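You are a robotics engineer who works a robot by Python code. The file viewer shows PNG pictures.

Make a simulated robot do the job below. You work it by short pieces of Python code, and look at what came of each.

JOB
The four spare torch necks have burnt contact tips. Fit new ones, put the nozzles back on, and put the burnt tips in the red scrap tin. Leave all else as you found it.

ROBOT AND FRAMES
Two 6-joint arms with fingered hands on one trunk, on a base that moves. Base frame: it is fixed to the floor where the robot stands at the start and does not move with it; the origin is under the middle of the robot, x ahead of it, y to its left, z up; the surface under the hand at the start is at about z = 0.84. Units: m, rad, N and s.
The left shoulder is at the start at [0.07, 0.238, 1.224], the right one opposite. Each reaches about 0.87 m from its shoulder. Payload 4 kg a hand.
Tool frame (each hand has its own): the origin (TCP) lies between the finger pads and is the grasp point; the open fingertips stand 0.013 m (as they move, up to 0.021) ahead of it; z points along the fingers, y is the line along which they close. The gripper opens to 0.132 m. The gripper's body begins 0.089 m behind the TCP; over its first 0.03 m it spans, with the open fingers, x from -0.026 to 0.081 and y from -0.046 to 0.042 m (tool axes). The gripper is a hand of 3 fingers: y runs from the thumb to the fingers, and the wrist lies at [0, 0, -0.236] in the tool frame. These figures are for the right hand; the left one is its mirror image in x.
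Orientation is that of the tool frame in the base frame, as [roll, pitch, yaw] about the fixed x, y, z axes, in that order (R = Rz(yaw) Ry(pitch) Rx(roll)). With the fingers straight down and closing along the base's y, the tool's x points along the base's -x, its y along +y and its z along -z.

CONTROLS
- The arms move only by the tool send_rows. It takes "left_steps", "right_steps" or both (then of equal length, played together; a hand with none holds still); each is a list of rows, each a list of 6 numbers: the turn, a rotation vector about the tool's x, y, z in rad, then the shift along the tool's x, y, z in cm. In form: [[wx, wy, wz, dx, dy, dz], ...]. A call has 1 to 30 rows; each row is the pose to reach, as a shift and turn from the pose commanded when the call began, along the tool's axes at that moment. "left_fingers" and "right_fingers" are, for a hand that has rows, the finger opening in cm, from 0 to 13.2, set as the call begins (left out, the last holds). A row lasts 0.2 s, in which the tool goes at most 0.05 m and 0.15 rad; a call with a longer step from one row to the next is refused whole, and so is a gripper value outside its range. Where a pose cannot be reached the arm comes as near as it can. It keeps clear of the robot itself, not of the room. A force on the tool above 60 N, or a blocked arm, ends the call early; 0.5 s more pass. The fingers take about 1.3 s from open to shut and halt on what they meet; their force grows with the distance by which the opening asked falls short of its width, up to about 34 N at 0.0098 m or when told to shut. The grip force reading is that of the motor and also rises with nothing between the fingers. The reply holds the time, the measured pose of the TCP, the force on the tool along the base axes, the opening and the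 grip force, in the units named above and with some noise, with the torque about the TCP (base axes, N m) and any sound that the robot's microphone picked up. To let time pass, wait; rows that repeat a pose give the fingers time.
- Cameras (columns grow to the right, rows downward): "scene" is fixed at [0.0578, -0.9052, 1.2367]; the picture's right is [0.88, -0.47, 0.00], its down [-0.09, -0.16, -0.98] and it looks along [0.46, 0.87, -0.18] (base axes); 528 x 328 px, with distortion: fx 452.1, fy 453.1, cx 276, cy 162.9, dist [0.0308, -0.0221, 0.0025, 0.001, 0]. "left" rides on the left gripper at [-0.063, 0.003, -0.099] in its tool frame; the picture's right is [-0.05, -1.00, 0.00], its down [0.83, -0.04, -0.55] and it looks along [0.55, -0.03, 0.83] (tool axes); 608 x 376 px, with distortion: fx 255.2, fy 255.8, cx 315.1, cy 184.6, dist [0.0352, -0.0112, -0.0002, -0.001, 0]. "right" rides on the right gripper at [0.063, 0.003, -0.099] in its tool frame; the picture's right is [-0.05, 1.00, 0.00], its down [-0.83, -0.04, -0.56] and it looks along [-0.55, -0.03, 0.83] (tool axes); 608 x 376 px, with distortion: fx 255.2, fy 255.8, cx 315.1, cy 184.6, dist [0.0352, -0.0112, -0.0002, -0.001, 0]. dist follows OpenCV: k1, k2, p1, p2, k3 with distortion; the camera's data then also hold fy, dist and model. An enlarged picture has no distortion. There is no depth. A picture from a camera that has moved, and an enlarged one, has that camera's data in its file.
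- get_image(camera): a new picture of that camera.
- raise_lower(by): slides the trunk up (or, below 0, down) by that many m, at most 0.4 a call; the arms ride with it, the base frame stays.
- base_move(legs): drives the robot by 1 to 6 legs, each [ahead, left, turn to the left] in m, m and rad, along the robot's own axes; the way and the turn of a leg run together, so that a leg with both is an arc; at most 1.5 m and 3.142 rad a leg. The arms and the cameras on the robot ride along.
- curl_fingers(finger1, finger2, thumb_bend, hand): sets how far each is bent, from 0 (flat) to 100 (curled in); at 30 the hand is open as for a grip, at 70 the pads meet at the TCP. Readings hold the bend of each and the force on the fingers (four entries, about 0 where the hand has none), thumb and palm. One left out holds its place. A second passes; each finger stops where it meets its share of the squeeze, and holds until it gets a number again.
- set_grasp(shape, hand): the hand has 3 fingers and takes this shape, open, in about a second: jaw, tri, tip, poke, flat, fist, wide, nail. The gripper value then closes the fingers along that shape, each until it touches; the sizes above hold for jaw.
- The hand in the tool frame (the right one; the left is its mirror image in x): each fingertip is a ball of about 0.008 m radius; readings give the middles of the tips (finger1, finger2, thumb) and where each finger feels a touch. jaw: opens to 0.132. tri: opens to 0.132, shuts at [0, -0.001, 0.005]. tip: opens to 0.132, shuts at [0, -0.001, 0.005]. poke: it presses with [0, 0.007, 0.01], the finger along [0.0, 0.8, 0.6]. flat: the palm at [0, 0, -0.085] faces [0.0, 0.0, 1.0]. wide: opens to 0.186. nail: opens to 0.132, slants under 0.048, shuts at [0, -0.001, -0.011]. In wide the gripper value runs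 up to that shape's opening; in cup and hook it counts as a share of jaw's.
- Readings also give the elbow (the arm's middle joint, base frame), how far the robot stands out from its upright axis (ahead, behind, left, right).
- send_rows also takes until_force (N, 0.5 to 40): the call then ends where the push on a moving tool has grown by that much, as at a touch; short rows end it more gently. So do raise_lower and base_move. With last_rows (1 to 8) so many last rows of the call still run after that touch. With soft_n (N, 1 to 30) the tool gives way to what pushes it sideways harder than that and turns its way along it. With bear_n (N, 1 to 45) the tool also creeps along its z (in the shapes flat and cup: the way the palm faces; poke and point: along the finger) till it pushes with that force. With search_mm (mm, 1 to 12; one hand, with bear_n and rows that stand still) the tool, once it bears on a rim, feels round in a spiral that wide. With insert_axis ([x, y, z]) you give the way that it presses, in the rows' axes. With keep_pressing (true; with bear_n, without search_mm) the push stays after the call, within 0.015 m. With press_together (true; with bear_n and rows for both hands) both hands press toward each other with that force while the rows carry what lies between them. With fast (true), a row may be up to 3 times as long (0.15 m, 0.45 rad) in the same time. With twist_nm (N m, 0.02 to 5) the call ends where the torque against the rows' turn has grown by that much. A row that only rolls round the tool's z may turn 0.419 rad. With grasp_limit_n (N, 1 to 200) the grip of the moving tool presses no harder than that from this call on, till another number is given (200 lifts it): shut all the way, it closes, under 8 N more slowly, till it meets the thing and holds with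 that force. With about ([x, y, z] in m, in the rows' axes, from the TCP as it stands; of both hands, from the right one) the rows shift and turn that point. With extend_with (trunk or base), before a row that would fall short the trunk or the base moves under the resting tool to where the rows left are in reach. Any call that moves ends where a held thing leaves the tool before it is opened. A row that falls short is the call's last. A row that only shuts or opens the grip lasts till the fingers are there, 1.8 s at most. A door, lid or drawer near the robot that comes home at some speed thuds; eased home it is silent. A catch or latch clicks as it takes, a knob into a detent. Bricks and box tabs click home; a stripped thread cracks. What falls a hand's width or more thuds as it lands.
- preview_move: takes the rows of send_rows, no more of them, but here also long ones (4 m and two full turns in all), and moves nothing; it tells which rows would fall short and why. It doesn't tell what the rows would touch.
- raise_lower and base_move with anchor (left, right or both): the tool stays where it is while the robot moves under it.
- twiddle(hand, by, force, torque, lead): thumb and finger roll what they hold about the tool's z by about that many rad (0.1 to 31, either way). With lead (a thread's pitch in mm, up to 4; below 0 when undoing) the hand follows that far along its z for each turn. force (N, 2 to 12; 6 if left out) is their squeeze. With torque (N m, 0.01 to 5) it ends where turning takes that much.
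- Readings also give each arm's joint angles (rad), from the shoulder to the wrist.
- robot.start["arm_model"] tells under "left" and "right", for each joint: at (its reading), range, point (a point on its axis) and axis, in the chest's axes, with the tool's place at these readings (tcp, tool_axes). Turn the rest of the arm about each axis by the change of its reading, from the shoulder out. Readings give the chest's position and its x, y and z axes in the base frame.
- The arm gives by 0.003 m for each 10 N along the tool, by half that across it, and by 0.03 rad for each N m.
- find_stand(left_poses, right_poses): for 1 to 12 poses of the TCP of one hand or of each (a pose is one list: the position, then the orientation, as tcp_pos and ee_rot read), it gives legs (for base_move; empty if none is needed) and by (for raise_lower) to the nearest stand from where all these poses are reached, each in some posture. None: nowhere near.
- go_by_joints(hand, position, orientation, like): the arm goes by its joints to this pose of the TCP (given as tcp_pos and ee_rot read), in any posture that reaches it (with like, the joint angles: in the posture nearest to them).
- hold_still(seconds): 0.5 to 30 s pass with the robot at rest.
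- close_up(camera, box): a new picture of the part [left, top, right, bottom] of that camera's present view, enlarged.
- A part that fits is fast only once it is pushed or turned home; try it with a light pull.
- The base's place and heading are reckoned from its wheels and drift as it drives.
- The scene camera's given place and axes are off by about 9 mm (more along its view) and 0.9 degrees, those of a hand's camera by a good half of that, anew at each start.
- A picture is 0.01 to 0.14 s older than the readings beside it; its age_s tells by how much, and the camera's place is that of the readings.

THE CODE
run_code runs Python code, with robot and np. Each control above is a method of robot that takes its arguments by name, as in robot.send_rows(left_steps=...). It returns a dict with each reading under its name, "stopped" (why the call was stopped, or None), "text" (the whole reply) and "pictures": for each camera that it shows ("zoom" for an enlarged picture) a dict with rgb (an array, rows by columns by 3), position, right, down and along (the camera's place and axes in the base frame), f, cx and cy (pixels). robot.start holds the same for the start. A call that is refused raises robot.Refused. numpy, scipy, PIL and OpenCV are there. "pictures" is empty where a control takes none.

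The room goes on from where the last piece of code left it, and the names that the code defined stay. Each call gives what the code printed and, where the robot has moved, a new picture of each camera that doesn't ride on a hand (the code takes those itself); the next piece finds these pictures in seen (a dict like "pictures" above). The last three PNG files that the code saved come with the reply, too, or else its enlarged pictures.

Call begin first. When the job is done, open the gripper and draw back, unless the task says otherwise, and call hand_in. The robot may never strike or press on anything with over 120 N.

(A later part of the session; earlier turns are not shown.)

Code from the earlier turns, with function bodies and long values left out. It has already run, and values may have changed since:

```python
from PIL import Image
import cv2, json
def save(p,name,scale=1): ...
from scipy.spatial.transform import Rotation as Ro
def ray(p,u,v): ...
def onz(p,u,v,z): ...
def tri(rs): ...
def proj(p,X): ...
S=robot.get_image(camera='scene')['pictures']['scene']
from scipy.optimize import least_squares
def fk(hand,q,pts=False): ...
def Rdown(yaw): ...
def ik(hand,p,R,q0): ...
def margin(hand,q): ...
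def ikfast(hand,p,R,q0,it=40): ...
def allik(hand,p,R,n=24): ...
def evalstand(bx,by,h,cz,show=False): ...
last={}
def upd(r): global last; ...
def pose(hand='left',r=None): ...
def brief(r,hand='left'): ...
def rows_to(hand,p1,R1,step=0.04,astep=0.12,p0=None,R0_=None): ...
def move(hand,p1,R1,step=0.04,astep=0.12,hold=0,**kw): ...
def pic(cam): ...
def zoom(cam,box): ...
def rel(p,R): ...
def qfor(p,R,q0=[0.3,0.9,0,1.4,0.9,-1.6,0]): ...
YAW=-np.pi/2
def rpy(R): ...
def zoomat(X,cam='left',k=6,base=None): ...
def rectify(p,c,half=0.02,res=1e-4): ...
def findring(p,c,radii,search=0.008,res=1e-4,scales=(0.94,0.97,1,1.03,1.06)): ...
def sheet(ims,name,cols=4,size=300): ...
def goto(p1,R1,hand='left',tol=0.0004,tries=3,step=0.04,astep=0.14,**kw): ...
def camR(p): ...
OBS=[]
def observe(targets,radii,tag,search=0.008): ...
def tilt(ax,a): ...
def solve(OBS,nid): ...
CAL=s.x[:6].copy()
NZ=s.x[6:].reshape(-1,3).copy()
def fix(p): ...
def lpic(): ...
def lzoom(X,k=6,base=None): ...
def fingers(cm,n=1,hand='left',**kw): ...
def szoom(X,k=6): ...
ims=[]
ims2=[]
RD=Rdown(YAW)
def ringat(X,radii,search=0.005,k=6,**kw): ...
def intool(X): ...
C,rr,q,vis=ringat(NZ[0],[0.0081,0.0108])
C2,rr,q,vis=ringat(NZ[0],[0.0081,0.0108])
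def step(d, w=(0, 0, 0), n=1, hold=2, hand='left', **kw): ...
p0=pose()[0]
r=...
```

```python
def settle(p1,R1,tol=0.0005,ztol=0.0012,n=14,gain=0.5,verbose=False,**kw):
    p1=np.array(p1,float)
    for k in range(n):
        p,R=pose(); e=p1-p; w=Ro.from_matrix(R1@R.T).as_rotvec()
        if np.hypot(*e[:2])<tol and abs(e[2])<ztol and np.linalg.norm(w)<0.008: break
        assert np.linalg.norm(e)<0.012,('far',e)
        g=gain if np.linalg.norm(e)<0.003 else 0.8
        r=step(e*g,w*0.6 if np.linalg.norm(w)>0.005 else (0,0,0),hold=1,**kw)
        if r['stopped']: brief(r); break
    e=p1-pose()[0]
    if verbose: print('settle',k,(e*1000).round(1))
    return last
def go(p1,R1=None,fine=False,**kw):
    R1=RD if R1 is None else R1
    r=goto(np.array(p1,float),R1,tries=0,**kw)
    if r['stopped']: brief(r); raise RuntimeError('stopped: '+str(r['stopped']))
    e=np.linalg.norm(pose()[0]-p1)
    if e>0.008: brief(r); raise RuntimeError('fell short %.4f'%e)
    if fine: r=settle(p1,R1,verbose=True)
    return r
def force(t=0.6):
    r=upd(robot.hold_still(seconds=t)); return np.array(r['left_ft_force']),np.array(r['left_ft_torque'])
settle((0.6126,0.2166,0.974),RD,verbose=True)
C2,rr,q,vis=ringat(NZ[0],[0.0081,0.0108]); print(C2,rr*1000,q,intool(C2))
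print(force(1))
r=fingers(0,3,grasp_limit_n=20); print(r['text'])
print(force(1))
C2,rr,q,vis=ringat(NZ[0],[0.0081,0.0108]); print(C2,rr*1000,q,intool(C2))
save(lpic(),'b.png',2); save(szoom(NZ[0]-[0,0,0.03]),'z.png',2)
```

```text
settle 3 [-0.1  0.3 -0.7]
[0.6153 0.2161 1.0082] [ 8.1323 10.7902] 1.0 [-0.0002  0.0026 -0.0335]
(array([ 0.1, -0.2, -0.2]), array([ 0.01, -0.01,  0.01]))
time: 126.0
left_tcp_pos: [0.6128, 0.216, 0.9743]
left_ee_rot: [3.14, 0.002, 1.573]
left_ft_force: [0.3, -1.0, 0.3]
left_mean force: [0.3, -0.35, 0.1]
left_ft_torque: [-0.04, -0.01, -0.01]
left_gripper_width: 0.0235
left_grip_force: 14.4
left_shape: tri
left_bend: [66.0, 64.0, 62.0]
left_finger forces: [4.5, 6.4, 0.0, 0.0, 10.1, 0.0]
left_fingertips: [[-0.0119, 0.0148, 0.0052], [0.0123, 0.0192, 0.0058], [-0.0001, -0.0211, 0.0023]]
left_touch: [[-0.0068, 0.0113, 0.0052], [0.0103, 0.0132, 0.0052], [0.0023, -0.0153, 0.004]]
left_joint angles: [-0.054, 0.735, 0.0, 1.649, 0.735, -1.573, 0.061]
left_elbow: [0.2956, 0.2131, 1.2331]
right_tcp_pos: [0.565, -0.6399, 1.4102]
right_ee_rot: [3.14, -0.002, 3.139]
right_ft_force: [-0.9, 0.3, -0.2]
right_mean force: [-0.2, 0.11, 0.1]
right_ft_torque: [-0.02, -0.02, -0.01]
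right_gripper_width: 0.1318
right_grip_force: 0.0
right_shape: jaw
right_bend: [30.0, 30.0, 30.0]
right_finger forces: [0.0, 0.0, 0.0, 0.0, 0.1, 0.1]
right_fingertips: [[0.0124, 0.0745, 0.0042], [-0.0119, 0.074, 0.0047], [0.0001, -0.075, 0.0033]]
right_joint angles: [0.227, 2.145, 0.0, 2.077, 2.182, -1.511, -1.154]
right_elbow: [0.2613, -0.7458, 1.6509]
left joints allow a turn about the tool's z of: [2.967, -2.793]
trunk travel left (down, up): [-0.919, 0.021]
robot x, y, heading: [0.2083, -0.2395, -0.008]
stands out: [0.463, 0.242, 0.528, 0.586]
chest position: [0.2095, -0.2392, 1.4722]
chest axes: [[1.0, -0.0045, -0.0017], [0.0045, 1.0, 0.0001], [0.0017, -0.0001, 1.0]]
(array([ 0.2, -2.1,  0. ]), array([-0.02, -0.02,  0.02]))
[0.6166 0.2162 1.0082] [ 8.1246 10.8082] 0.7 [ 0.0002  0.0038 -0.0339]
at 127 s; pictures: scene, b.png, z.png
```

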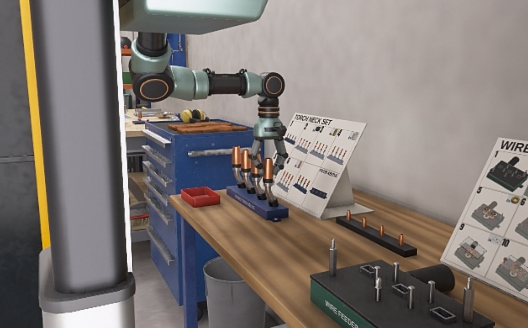

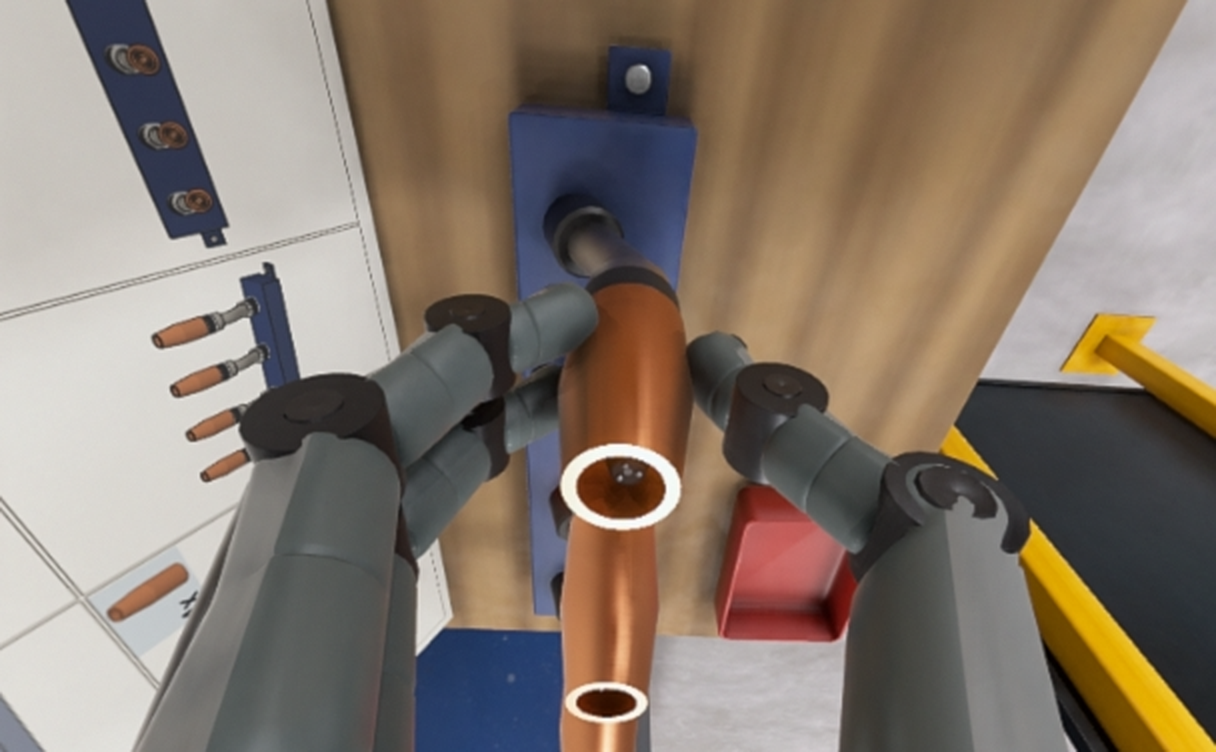

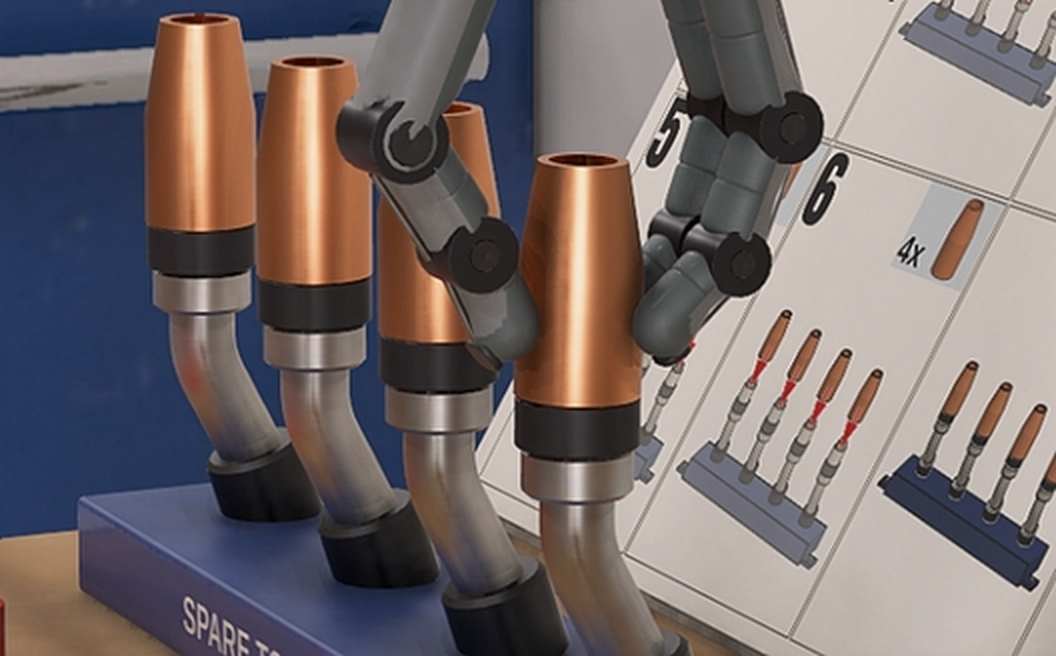

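```python
def circ3(C,r,ax=(0,0,1),n=60):
    ax=np.array(ax,float);ax/=np.linalg.norm(ax); a=np.cross(ax,[1,0.1,0]);a/=np.linalg.norm(a);b=np.cross(ax,a)
    return [np.array(C)+r*(np.cos(t)*a+np.sin(t)*b) for t in np.linspace(0,2*np.pi,n,endpoint=False)]
def overlay(Z,ptsets,name,sc=2):
    im=cv2.resize(np.asarray(Z['rgb']).astype(np.uint8),None,fx=sc,fy=sc,interpolation=cv2.INTER_CUBIC)
    cols=[(0,255,0),(255,255,0),(0,255,255),(255,0,255),(255,0,0),(255,255,255)]
    for k,ps in enumerate(ptsets):
        for X in ps:
            u,v=(proj(Z,X)+0.5)*sc-0.5; cv2.circle(im,(int(round(u)),int(round(v))),1,cols[k%6],-1)
    if name: Image.fromarray(im).save(name)
    return im
tips=np.mean([upd(robot.hold_still(seconds=0.5))['left_fingertips'] for i in range(3)],0); print(tips)
p,R=pose(); Z=lzoom(p+[0,0,0.005],k=3)
sets=[circ3(p+R@t,0.008,p+R@t-Z['position']) for t in tips]
sets+=[circ3([C2[0]-0.001,C2[1],z],0.015) for z in (0.984,0.949,0.937)]
overlay(Z,sets,'o.png')
```

```text
[[-0.0119  0.0148  0.0052]
 [ 0.012   0.018   0.0052]
 [-0.0001 -0.0211  0.0023]]
at 129 s; pictures: scene, o.png
```

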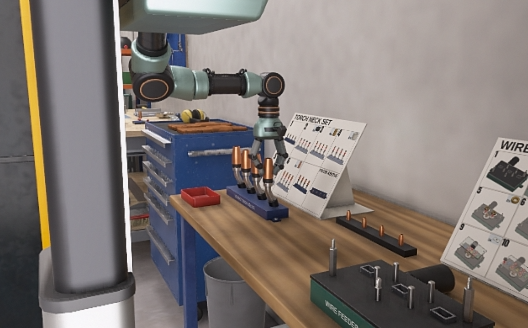

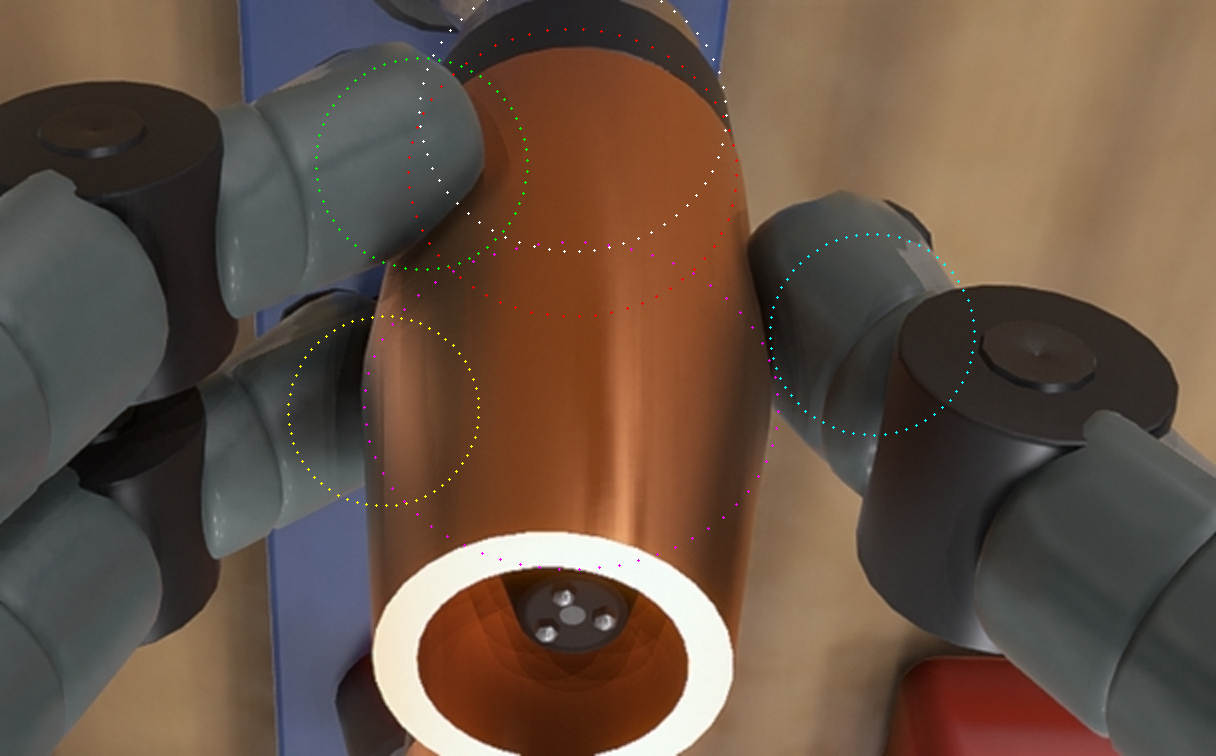

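```python
r=fingers(4.5,2)
settle((0.6130,0.2188,0.974),RD,verbose=True)
C2,rr,q,vis=ringat(NZ[0],[0.0081,0.0108]); print(C2,rr*1000,q,intool(C2))
r=fingers(0,3,grasp_limit_n=30); brief(r); print(r['left_fingertips'],r['left_finger forces'])
print(force(1))
C2,rr,q,vis=ringat(NZ[0],[0.0081,0.0108]); print(C2,rr*1000,q,intool(C2))
for k in range(3):
    r=step((0,0,0.002),n=2,until_force=8); brief(r); print(force(0.6))
    if r['stopped']: break
save(lpic(),'b.png',2); save(szoom(NZ[0]-[0,0,0.03]),'z.png',2)
```

```text
settle 13 [ 0.3 -0.5 -2.2]
[0.6145 0.2157 1.0082] [ 8.0315 10.6572] 0.7958333333333333 [-0.0036  0.0019 -0.032 ]
t=139.4 left p [0.6152 0.2197 0.9742] rpy [3.14  0.    1.573] F [0.6, 0.2, -0.2] T [-0.02, -0.04, -0.03] w 0.0229 g 21.0 stop: None
   >> left joints allow a turn about the tool's z of: [2.967, -2.967]
[[-0.0119, 0.016, 0.0046], [0.0112, 0.014, 0.0048], [-0.0005, -0.0239, 0.0037]] [10.6, 9.1, 0.0, 0.0, 18.3, 0.0]
(array([1.7, 1.6, 0. ]), array([-0.02, -0.01, -0.04]))
[0.6147 0.2163 1.0082] [ 8.083  10.7342] 0.7333333333333333 [-0.0034 -0.0004 -0.034 ]
t=141.7 left p [0.6151 0.2198 0.9744] rpy [3.14  0.    1.573] F [1.9, 1.9, -2.0] T [0.02, -0.06, -0.02] w 0.0224 g 29.9 stop: None
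   >> left joints allow a turn about the tool's z of: [2.967, -2.967]
(array([ 0.6,  1.6, -2.3]), array([-0.01,  0.  , -0.05]))
t=143.3 left p [0.6144 0.2188 0.9739] rpy [-3.141  0.001  1.571] F [0.9, 0.6, -7.3] T [-0.01, 0.01, -0.09] w 0.0224 g 30.0 stop: None
   >> left joints allow a turn about the tool's z of: [2.967, -2.967]
(array([ 0.6, -0.3, -7.4]), array([ 0.01, -0.05, -0.07]))
t=144.9 left p [0.6128 0.2193 0.9751] rpy [-3.138  0.002  1.574] F [-1.0, 0.1, -10.3] T [-0.02, 0.04, -0.01] w 0.0224 g 29.8 stop: None
   >> left joints allow a turn about the tool's z of: [2.967, -2.967]
(array([ -1.8,  -0.3, -10.5]), array([-0.01,  0.02, -0.05]))
at 146 s; pictures: scene, b.png, z.png
```

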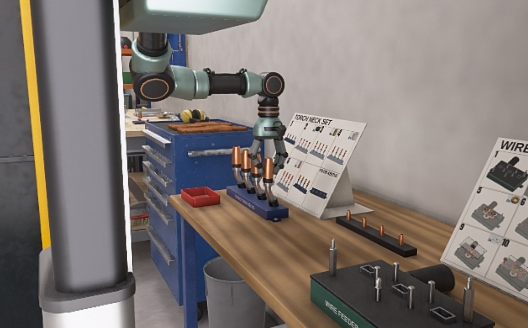

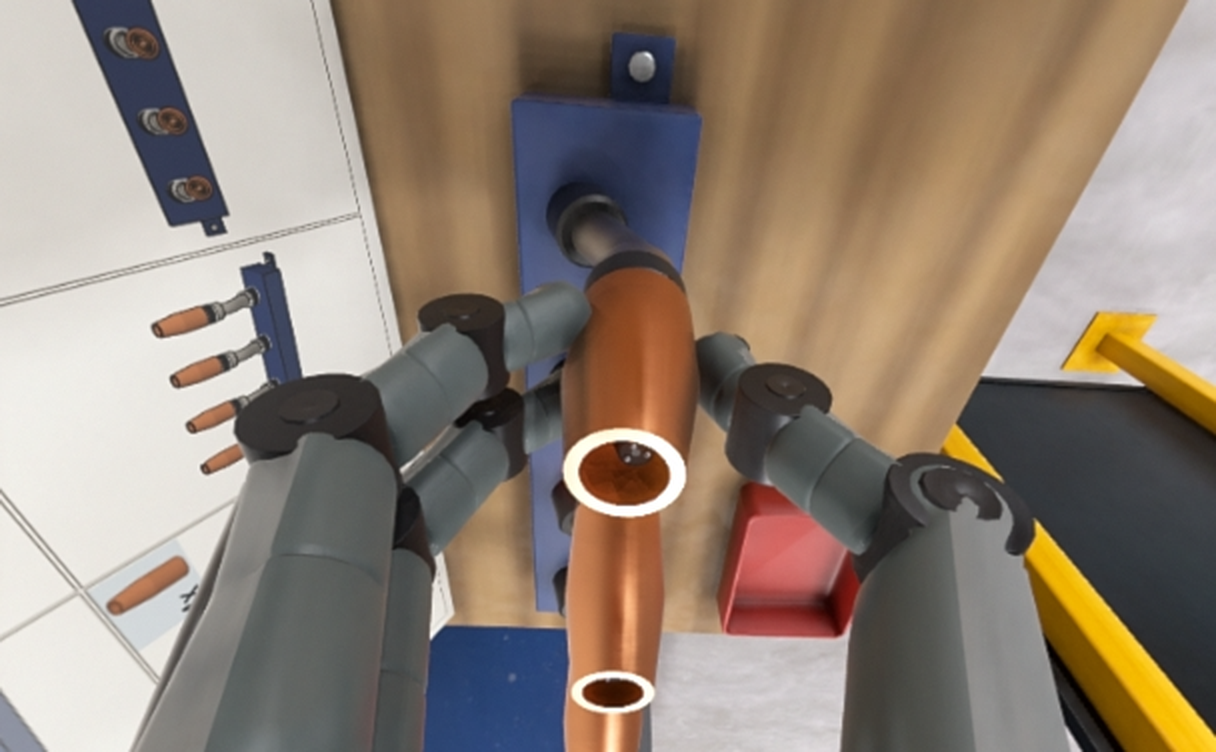

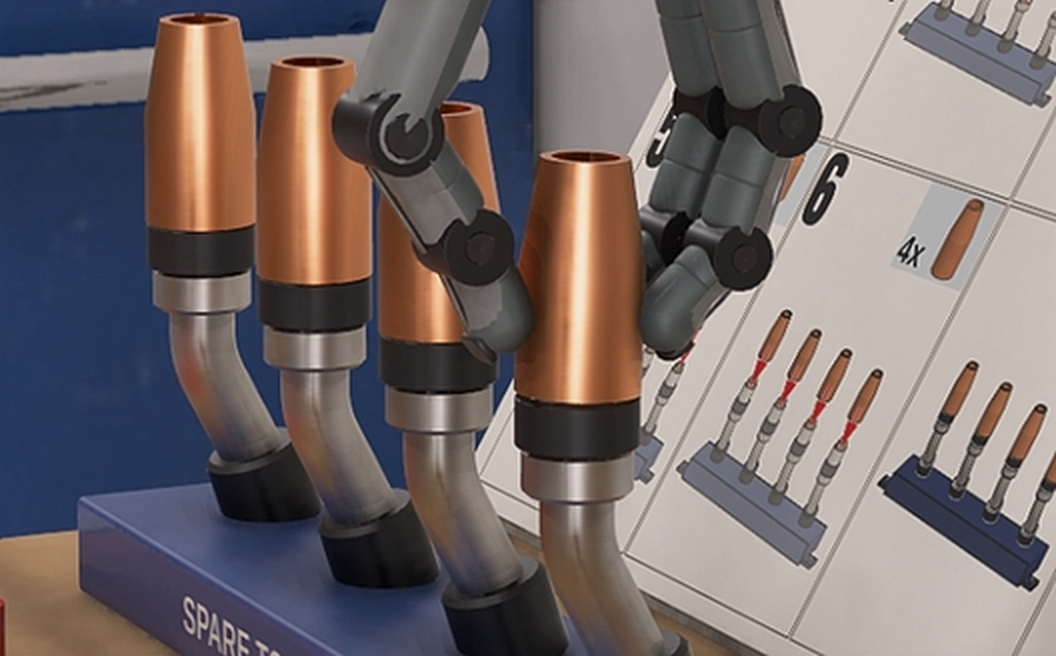

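```python
for k in range(6):
    r=step((0,0,0.002),n=2,until_force=8); F,Tq=force(0.6); print(pose()[0],F,Tq,r['stopped'],[l for l in r['text'].split('\n') if 'sound' in l or 'click' in l])
    if r['stopped'] or F[2]<-19: break
save(lpic(),'b.png',2); save(szoom(NZ[0]-[0,0,0.03]),'z.png',2)
```

```text
[0.6141 0.2183 0.978 ] [ 0.5  1.3 -9.7] [ 0.02 -0.01 -0.01] None []
[0.614  0.2178 0.9842] [ 1.   2.7 -0.9] [ 0.02 -0.04 -0.01] None []
[0.6138 0.2182 0.9845] [ 1.2  3.  -0.5] [0.05 0.02 0.  ] None []
[0.6139 0.2194 0.9868] [ 0.1  1.2 -1.3] [-0.01  0.    0.01] None []
[0.614  0.2194 0.9876] [-0.8  2.4 -0.9] [0.03 0.04 0.  ] None []
[0.6129 0.2188 0.9906] [ 0.4  0.9 -1.8] [ 0.03 -0.01 -0.01] None []
at 156 s; pictures: scene, b.png, z.png
```

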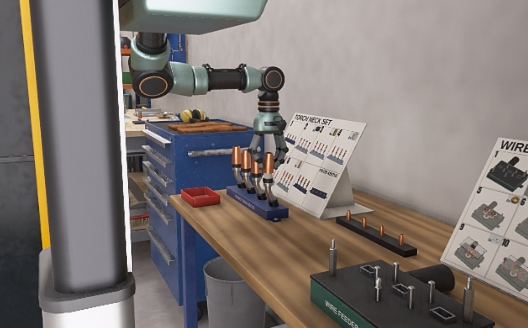

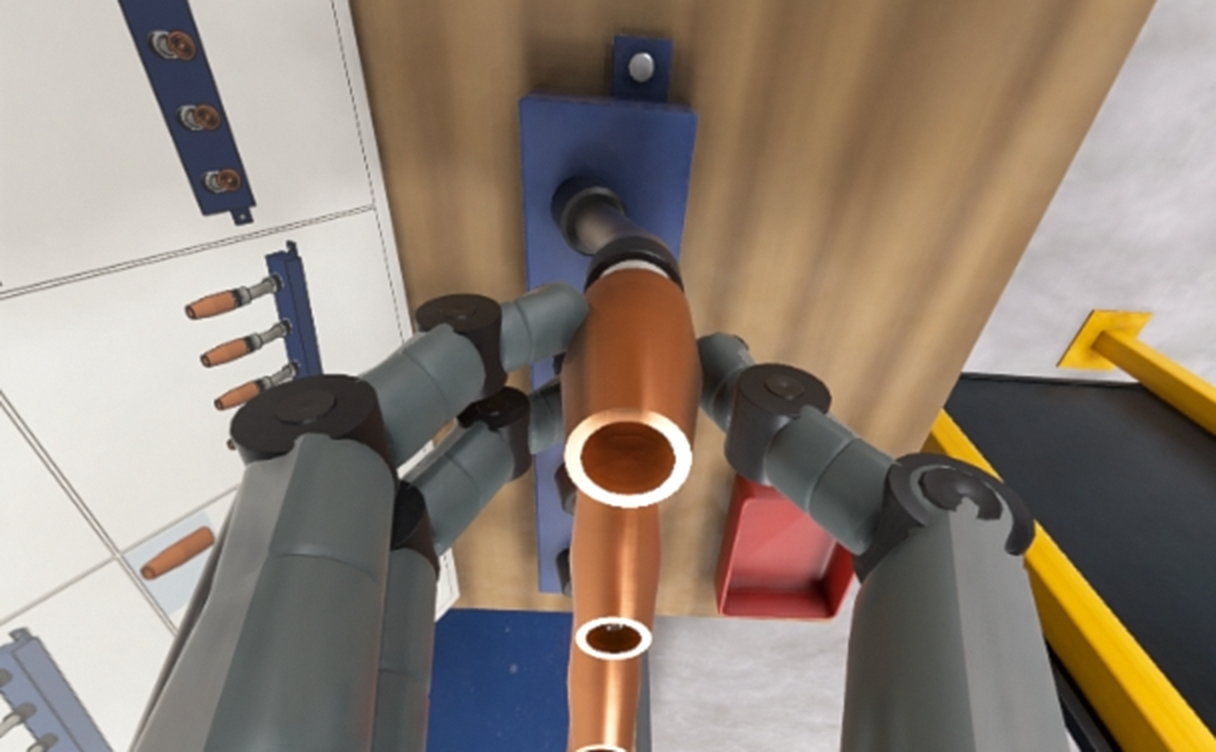

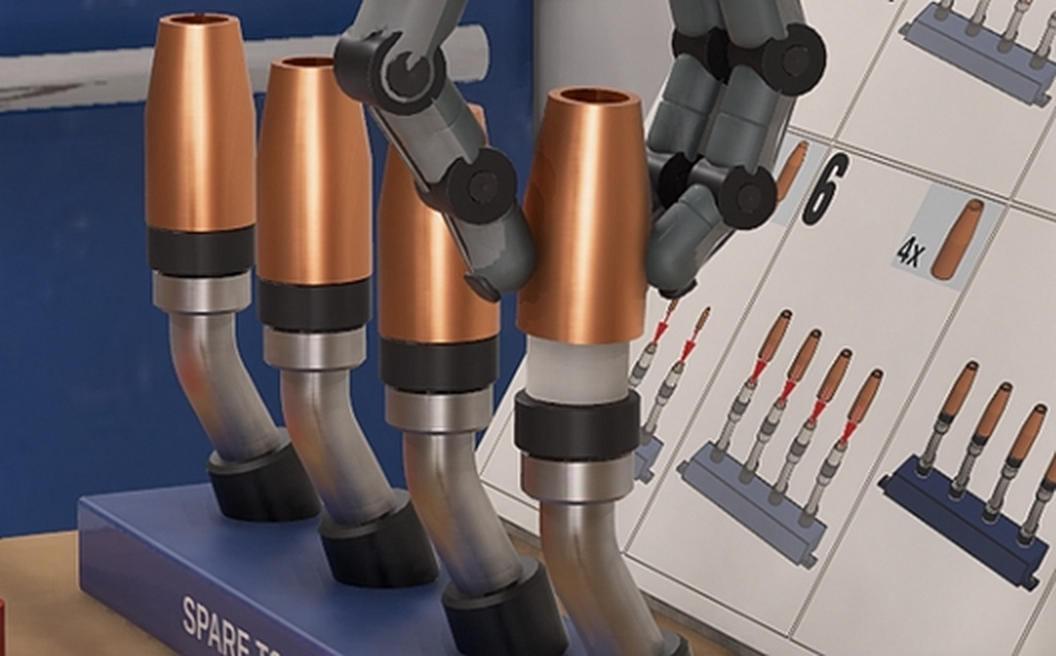

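```python
for k in range(3):
    r=step((0,0,0.006),n=3,until_force=6); F,Tq=force(0.5); print(pose()[0],F,Tq,r['stopped'])
    if r['stopped']: break
save(szoom(NZ[0]-[0,0,0.02]),'z0.png',2)
if not r['stopped']:
    r=step((0,0,0.04),n=10,until_force=6); brief(r)
save(lpic(),'b.png',2); save(szoom(NZ[0]-[0,0,0.0]),'z.png',2)
```

```text
[0.6155 0.2173 0.9953] [0.3 0.3 0.2] [-0.02 -0.03  0.04] None
[0.6151 0.219  1.0027] [-0.4  0.1 -1.1] [ 0.01 -0.03  0.03] None
[0.6146 0.2192 1.0095] [ 0.3  0.3 -1.1] [-0.02  0.    0.01] None
t=164.6 left p [0.6132 0.2192 1.0484] rpy [-3.14   0.     1.573] F [0.0, 0.1, -1.0] T [-0.04, 0.01, -0.04] w 0.0224 g 30.4 stop: None
   >> left joints allow a turn about the tool's z of: [3.142, -2.793]
at 165 s; pictures: scene, z0.png, b.png, z.png
```

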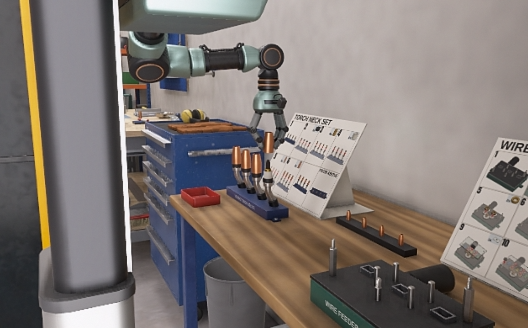

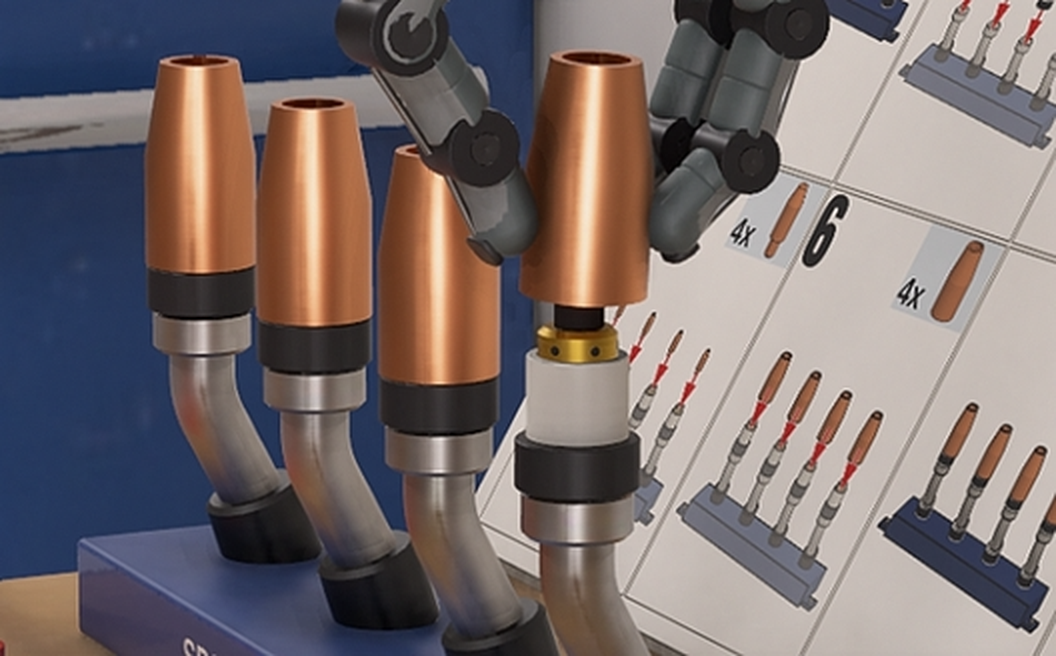

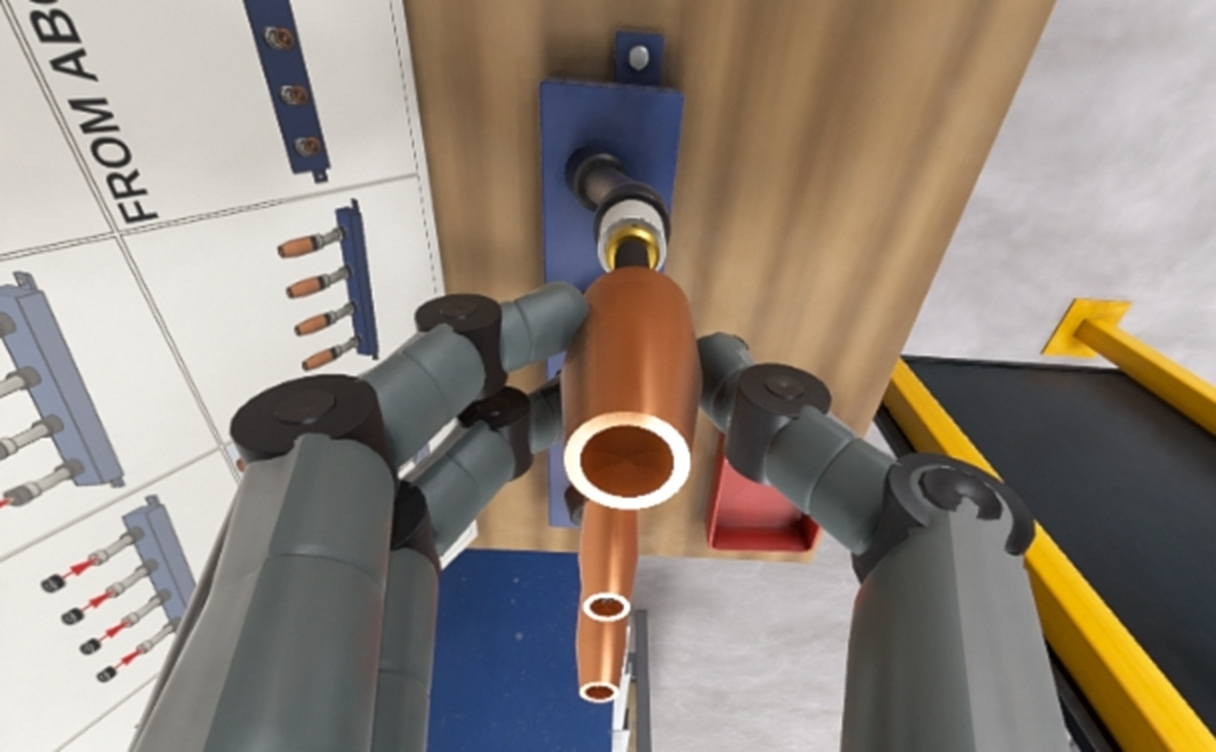

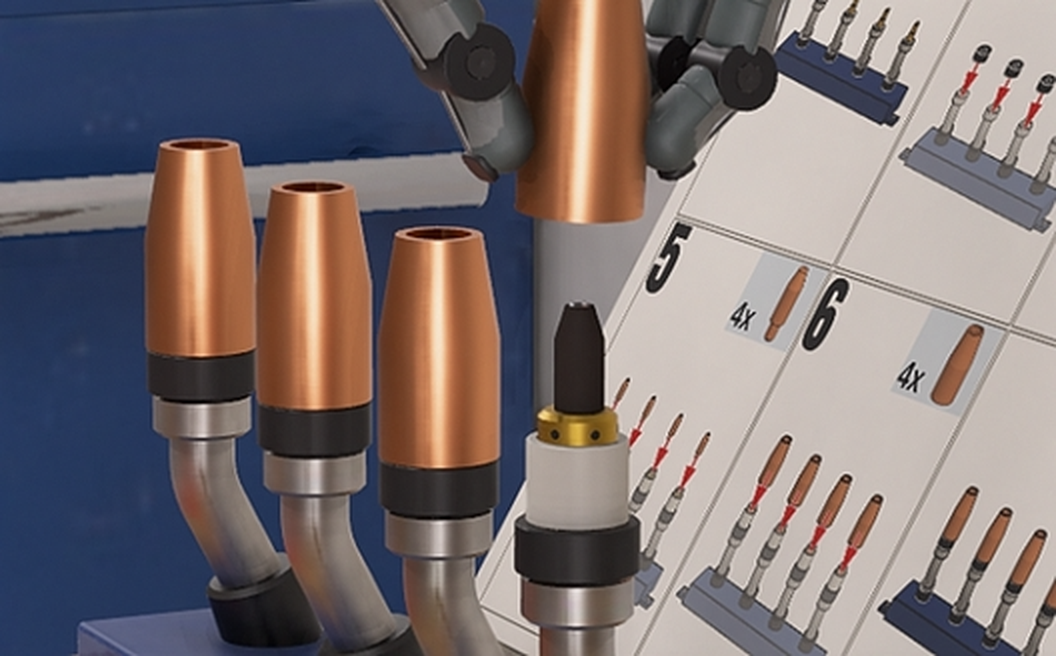

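```python
def pathok(pts,R=None):
    R=RD if R is None else R
    q=np.array(last['left_joint angles']); p=pose()[0]; worst=9
    for b in pts:
        b=np.array(b,float); n=int(np.linalg.norm(b-p)/0.02)+1
        for k in range(1,n+1):
            q,e,m=qfor(p+(b-p)*k/n,R,q)
            if e>1e-3: return -e,(p+(b-p)*k/n)
            worst=min(worst,m)
        p=b
    return worst,None
PARK=[np.array(v) for v in [(0.60,-0.055),(0.60,0.02),(0.60,0.095),(0.525,0.17)]]
for k in PARK:
    print(k,pathok([(0.615,0.14,1.045),(0.615,0.12,0.99),(k[0],k[1],0.95),(k[0],k[1],0.86)]))
for k in [(0.67,0.06),(0.53,0.25),(0.53,0.33),(0.53,0.09)]:
    print(k,pathok([(0.615,0.14,1.045),(0.615,0.12,0.99),(k[0],k[1],0.95),(k[0],k[1],0.86)]))
```

```text
[ 0.6   -0.055] (np.float64(0.15037726914292082), None)
[0.6  0.02] (np.float64(0.15037726914292082), None)
[0.6   0.095] (np.float64(0.15037726914292082), None)
[0.525 0.17 ] (np.float64(0.15037726914292082), None)
(0.67, 0.06) (np.float64(0.15037726914292082), None)
(0.53, 0.25) (np.float64(0.15037726914292082), None)
(0.53, 0.33) (np.float64(0.15037726914292082), None)
(0.53, 0.09) (np.float64(0.15037726914292082), None)
at 165 s; pictures: none, as the robot has not moved
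```

```python
PARK=[np.array(v) for v in [(0.53,0.025),(0.53,0.105),(0.625,0.005),(0.625,0.085)]]
print(pathok([(0.615,0.14,1.045),(0.615,0.12,0.99),(0.53,0.025,0.93),(0.53,0.025,0.86)]))
go((0.615,0.14,1.045),step=0.025); go((0.61,0.12,0.98),step=0.025); go((PARK[0][0],PARK[0][1],0.90),step=0.025)
r=step((0,0,-0.045),n=15,until_force=4); brief(r); print(force())
save(lpic(),'b.png',2); save(szoom(pose()[0]),'z.png',2)
```

```text
(np.float64(0.15037726914292082), None)
t=172.4 left p [0.5324 0.0253 0.8622] rpy [-3.141 -0.004  1.574] F [0.2, 0.6, 0.1] T [0.0, -0.02, 0.01] w 0.0228 g 30.2 stop: stopped in row 15 (left hand): the force on the tool changed by as much as was asked; the commanded pose now lies on the row's line, as far along as the tool got
   >> left joints allow a turn about the tool's z of: [2.967, -2.967] | stopped in row 15 (left hand): the force on the tool changed by as much as was asked; the commanded pose now lies on the row's line, as far along as the tool got
(array([-0.5, -0.5, -0.4]), array([-0.01,  0.  ,  0.01]))
at 173 s; pictures: scene, b.png, z.png
```

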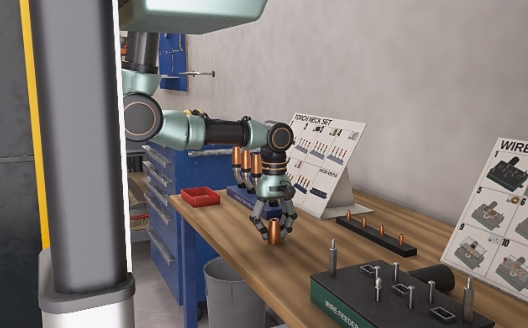

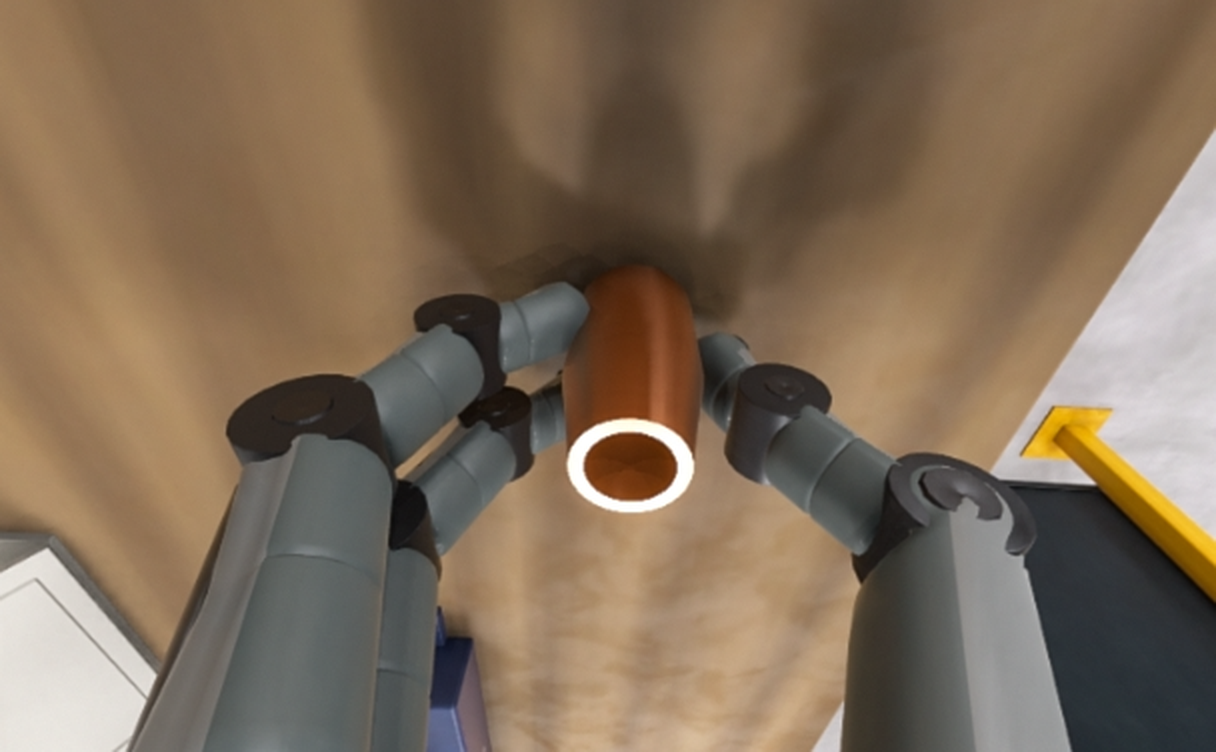

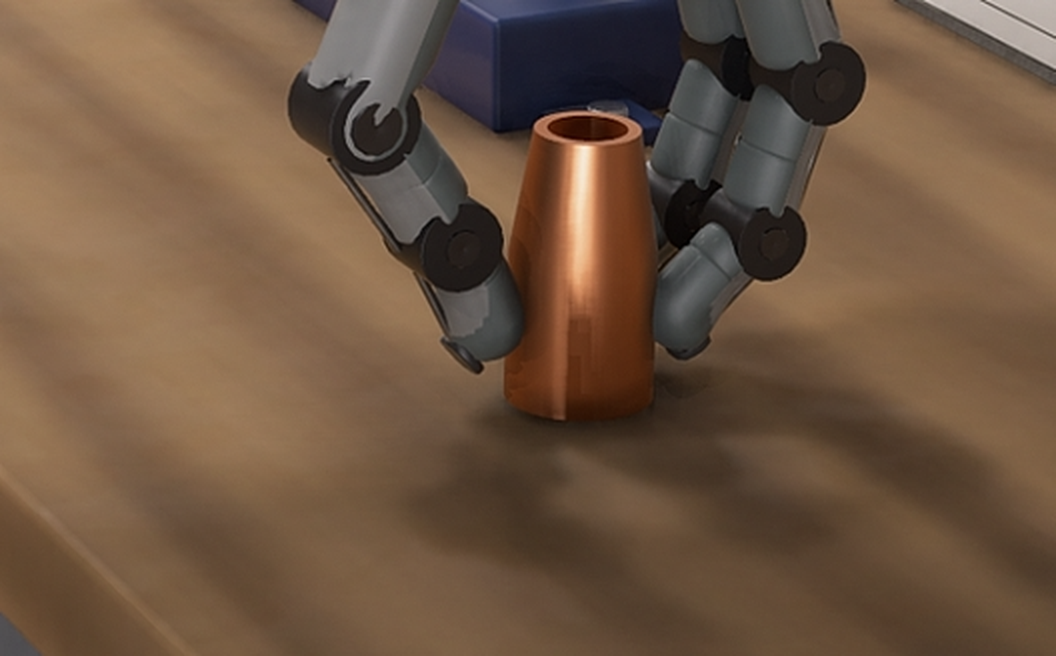

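```python
r=step((0,0,-0.001),grasp_limit_n=6); brief(r); print(force())
r=fingers(5.0,3); brief(r)
C,rr,q,vis=ringat((0.533,0.022,0.896),[0.0081,0.0108]); print(C,rr*1000,q,intool(C))
r=step((0,0,0.06),n=4); 
C,rr,q,vis=ringat((0.533,0.022,0.896),[0.0081,0.0108]); print(C,rr*1000,q,intool(C))
save(lpic(),'b.png',2); save(szoom(pose()[0]-[0,0,0.04]),'z.png',2)
```

```text
t=174.0 left p [0.5312 0.0246 0.8634] rpy [ 3.141 -0.004  1.574] F [1.1, 0.3, 1.8] T [-0.01, -0.02, 0.02] w 0.0228 g 7.2 stop: None
   >> left joints allow a turn about the tool's z of: [2.967, -2.967]
(array([ 0.7, -0.5,  2.3]), array([-0.06, -0.03, -0.02]))
t=176.1 left p [0.5322 0.0242 0.8605] rpy [ 3.141 -0.004  1.574] F [0.2, -0.5, -0.5] T [-0.02, -0.01, 0.0] w 0.0503 g 0.1 stop: None
   >> left joints allow a turn about the tool's z of: [2.967, -2.967]
[0.5325 0.0188 0.896 ] [ 8.0673 10.692 ] 1.0 [-0.0053  0.0003 -0.0355]
[0.532  0.0215 0.896 ] [ 8.1872 10.848 ] 1.0 [-0.0005  0.0009  0.0247]
at 178 s; pictures: scene, b.png, z.png
```

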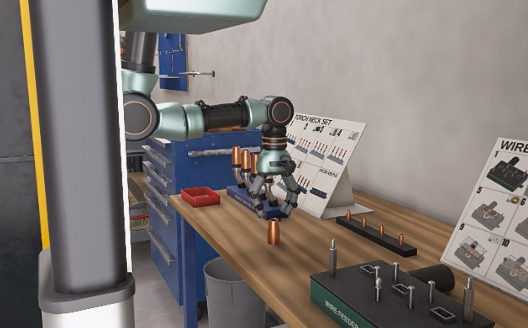

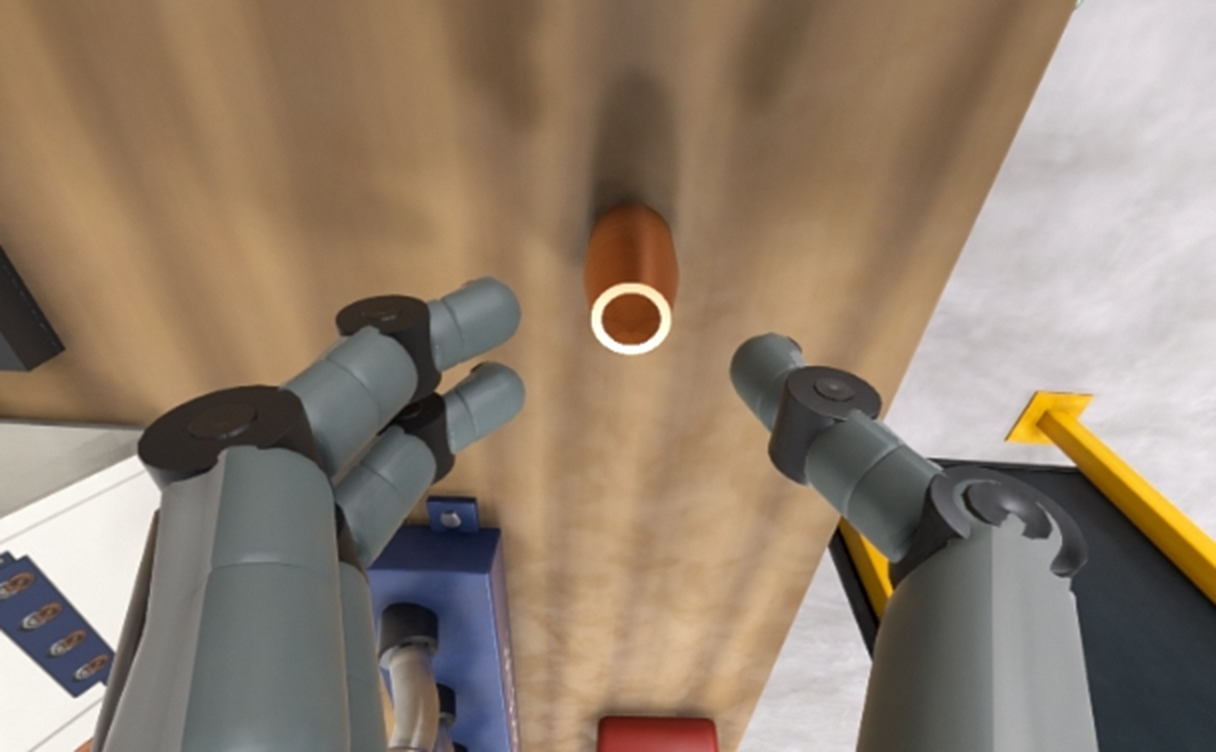

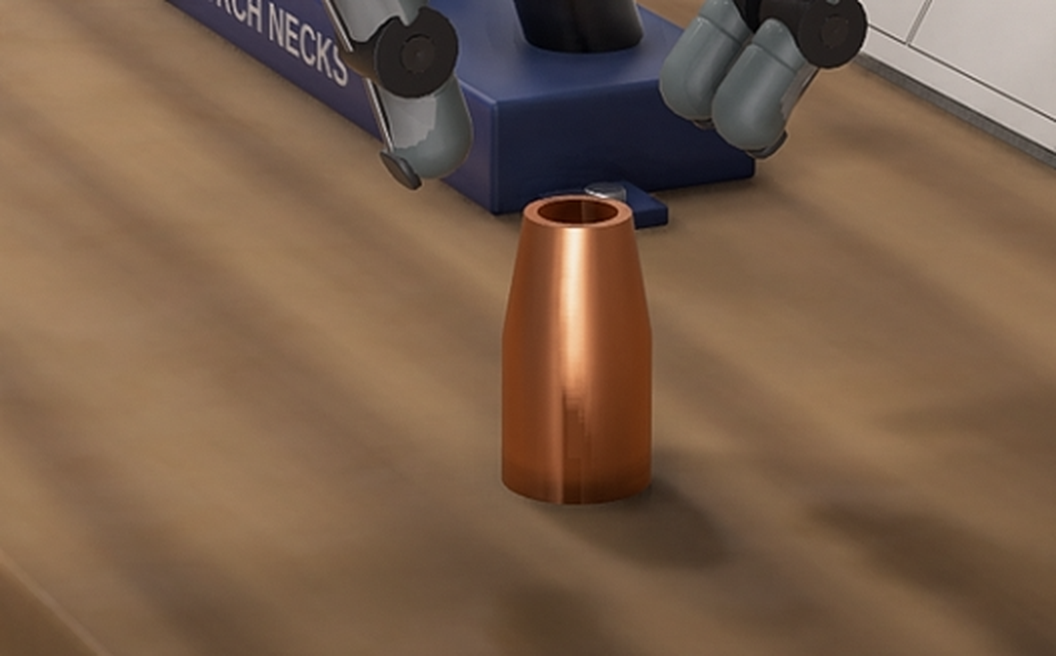

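```python
def solve2(OBS,nid,freef=False):
    tags=sorted(set(o['tag'] for o in OBS))
    def res(x):
        dR=Ro.from_rotvec(x[:3]).as_matrix(); rm=x[6]; fs=x[7]; P=x[8:20].reshape(-1,3); off=x[20:].reshape(-1,3); out=[]
        for o in OBS:
            # re-cast the fitted circle through the corrected camera
            org=o['pos']+o['R']@x[3:6]+off[tags.index(o['tag'])]
            pts=np.array(circ3(o['C'],o['rr'].mean(),n=8)); dc=(pts-o['pos'])@o['R']; dc=dc/dc[:,2:]; dc[:,:2]*=(1+fs)
            d=dc@(o['R']@dR).T; Q=org+d*((P[o['id']][2]-org[2])/d[:,2])[:,None]
            c=Q.mean(0); r=np.linalg.norm(Q-c,axis=1).mean()
            out+= [(c[0]-P[o['id']][0])/0.0001,(c[1]-P[o['id']][1])/0.0001,(r-rm)/0.00002]
        return np.r_[out,off.ravel()/0.0007,x[3:6]/0.005,fs/(0.01 if freef else 1e-6)]
    s=least_squares(res,np.r_[CAL,0.0096,0,np.ravel(nid),np.zeros(3*len(tags))],loss='soft_l1',x_scale='jac')
    return s
for ff in (False,True):
    s2=solve2(OBS,NZ,ff); print(s2.x[:8]*1000); print(s2.x[8:20].reshape(-1,3)); print(np.sqrt((s2.fun[:3*len(OBS)].reshape(-1,3)**2).mean(0)), (s2.x[20:].reshape(-1,3)*1000).std(0))
```

```text
[-0.7579 -0.2035  1.8336  1.1907 -4.1322 -0.7385  9.4005 -0.    ]
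[[0.613  0.2188 1.0082]
 [0.6145 0.2983 1.0082]
 [0.6161 0.3778 1.0082]
 [0.6176 0.4572 1.0083]]
[0.8319 0.2752 0.4432] [0.7231 0.5237 0.3982]
[-0.9385 -0.2048  1.8328  1.1885 -4.1748 -0.7985  9.3986 -0.5288]
[[0.613  0.2188 1.0082]
 [0.6145 0.2983 1.0082]
 [0.6161 0.3777 1.0082]
 [0.6176 0.4572 1.0083]]
[0.8307 0.2741 0.4467] [0.7224 0.527  0.3939]
at 178 s; pictures: none, as the robot has not moved
```

```python
s2=solve2(OBS,NZ,False); CAL=s2.x[:6].copy(); NZ=s2.x[8:20].reshape(-1,3).copy(); RMID=s2.x[6]
def ring3d(X,radii=(0.00808,0.01072),search=0.006,k=6,rm=None):
    Z=lzoom(X,k); C,rr,q,vis=findring(Z,X,list(radii),search)
    sc=(rm or np.mean(radii))/rr.mean(); C3=Z['position']+(C-Z['position'])*sc
    return C3,C,q,vis
C3,C,q,vis=ring3d((0.533,0.022,0.896)); print(C3,C,q,intool(C3))
go((0.58,0.08,0.97)); go((0.615,0.14,1.04)); go(NZ[1]+[-0.001,0.002,0.035])
C3,C,q,vis=ring3d(NZ[1]); print(C3,C,q,intool(C3))
go([C[0]-0.001,C[1]+0.002,0.974],step=0.01,until_force=4)
C3,C,q,vis=ring3d(NZ[1]); print(C3,C,q,intool(C3))
save(lpic(),'b.png',1.5)
```

```text
[0.5319 0.0217 0.8969] [0.5319 0.0222 0.896 ] 1.0 [-0.0003  0.0008  0.0238]
[0.6161 0.2987 1.0078] [0.6161 0.2985 1.0082] 0.9958333333333333 [-0.0029  0.0005  0.0363]
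[0.6161 0.2972 1.0073] [0.6162 0.2962 1.0082] 0.9791666666666666 [-0.0031  0.0018 -0.0345]
at 185 s; pictures: scene, b.png
```

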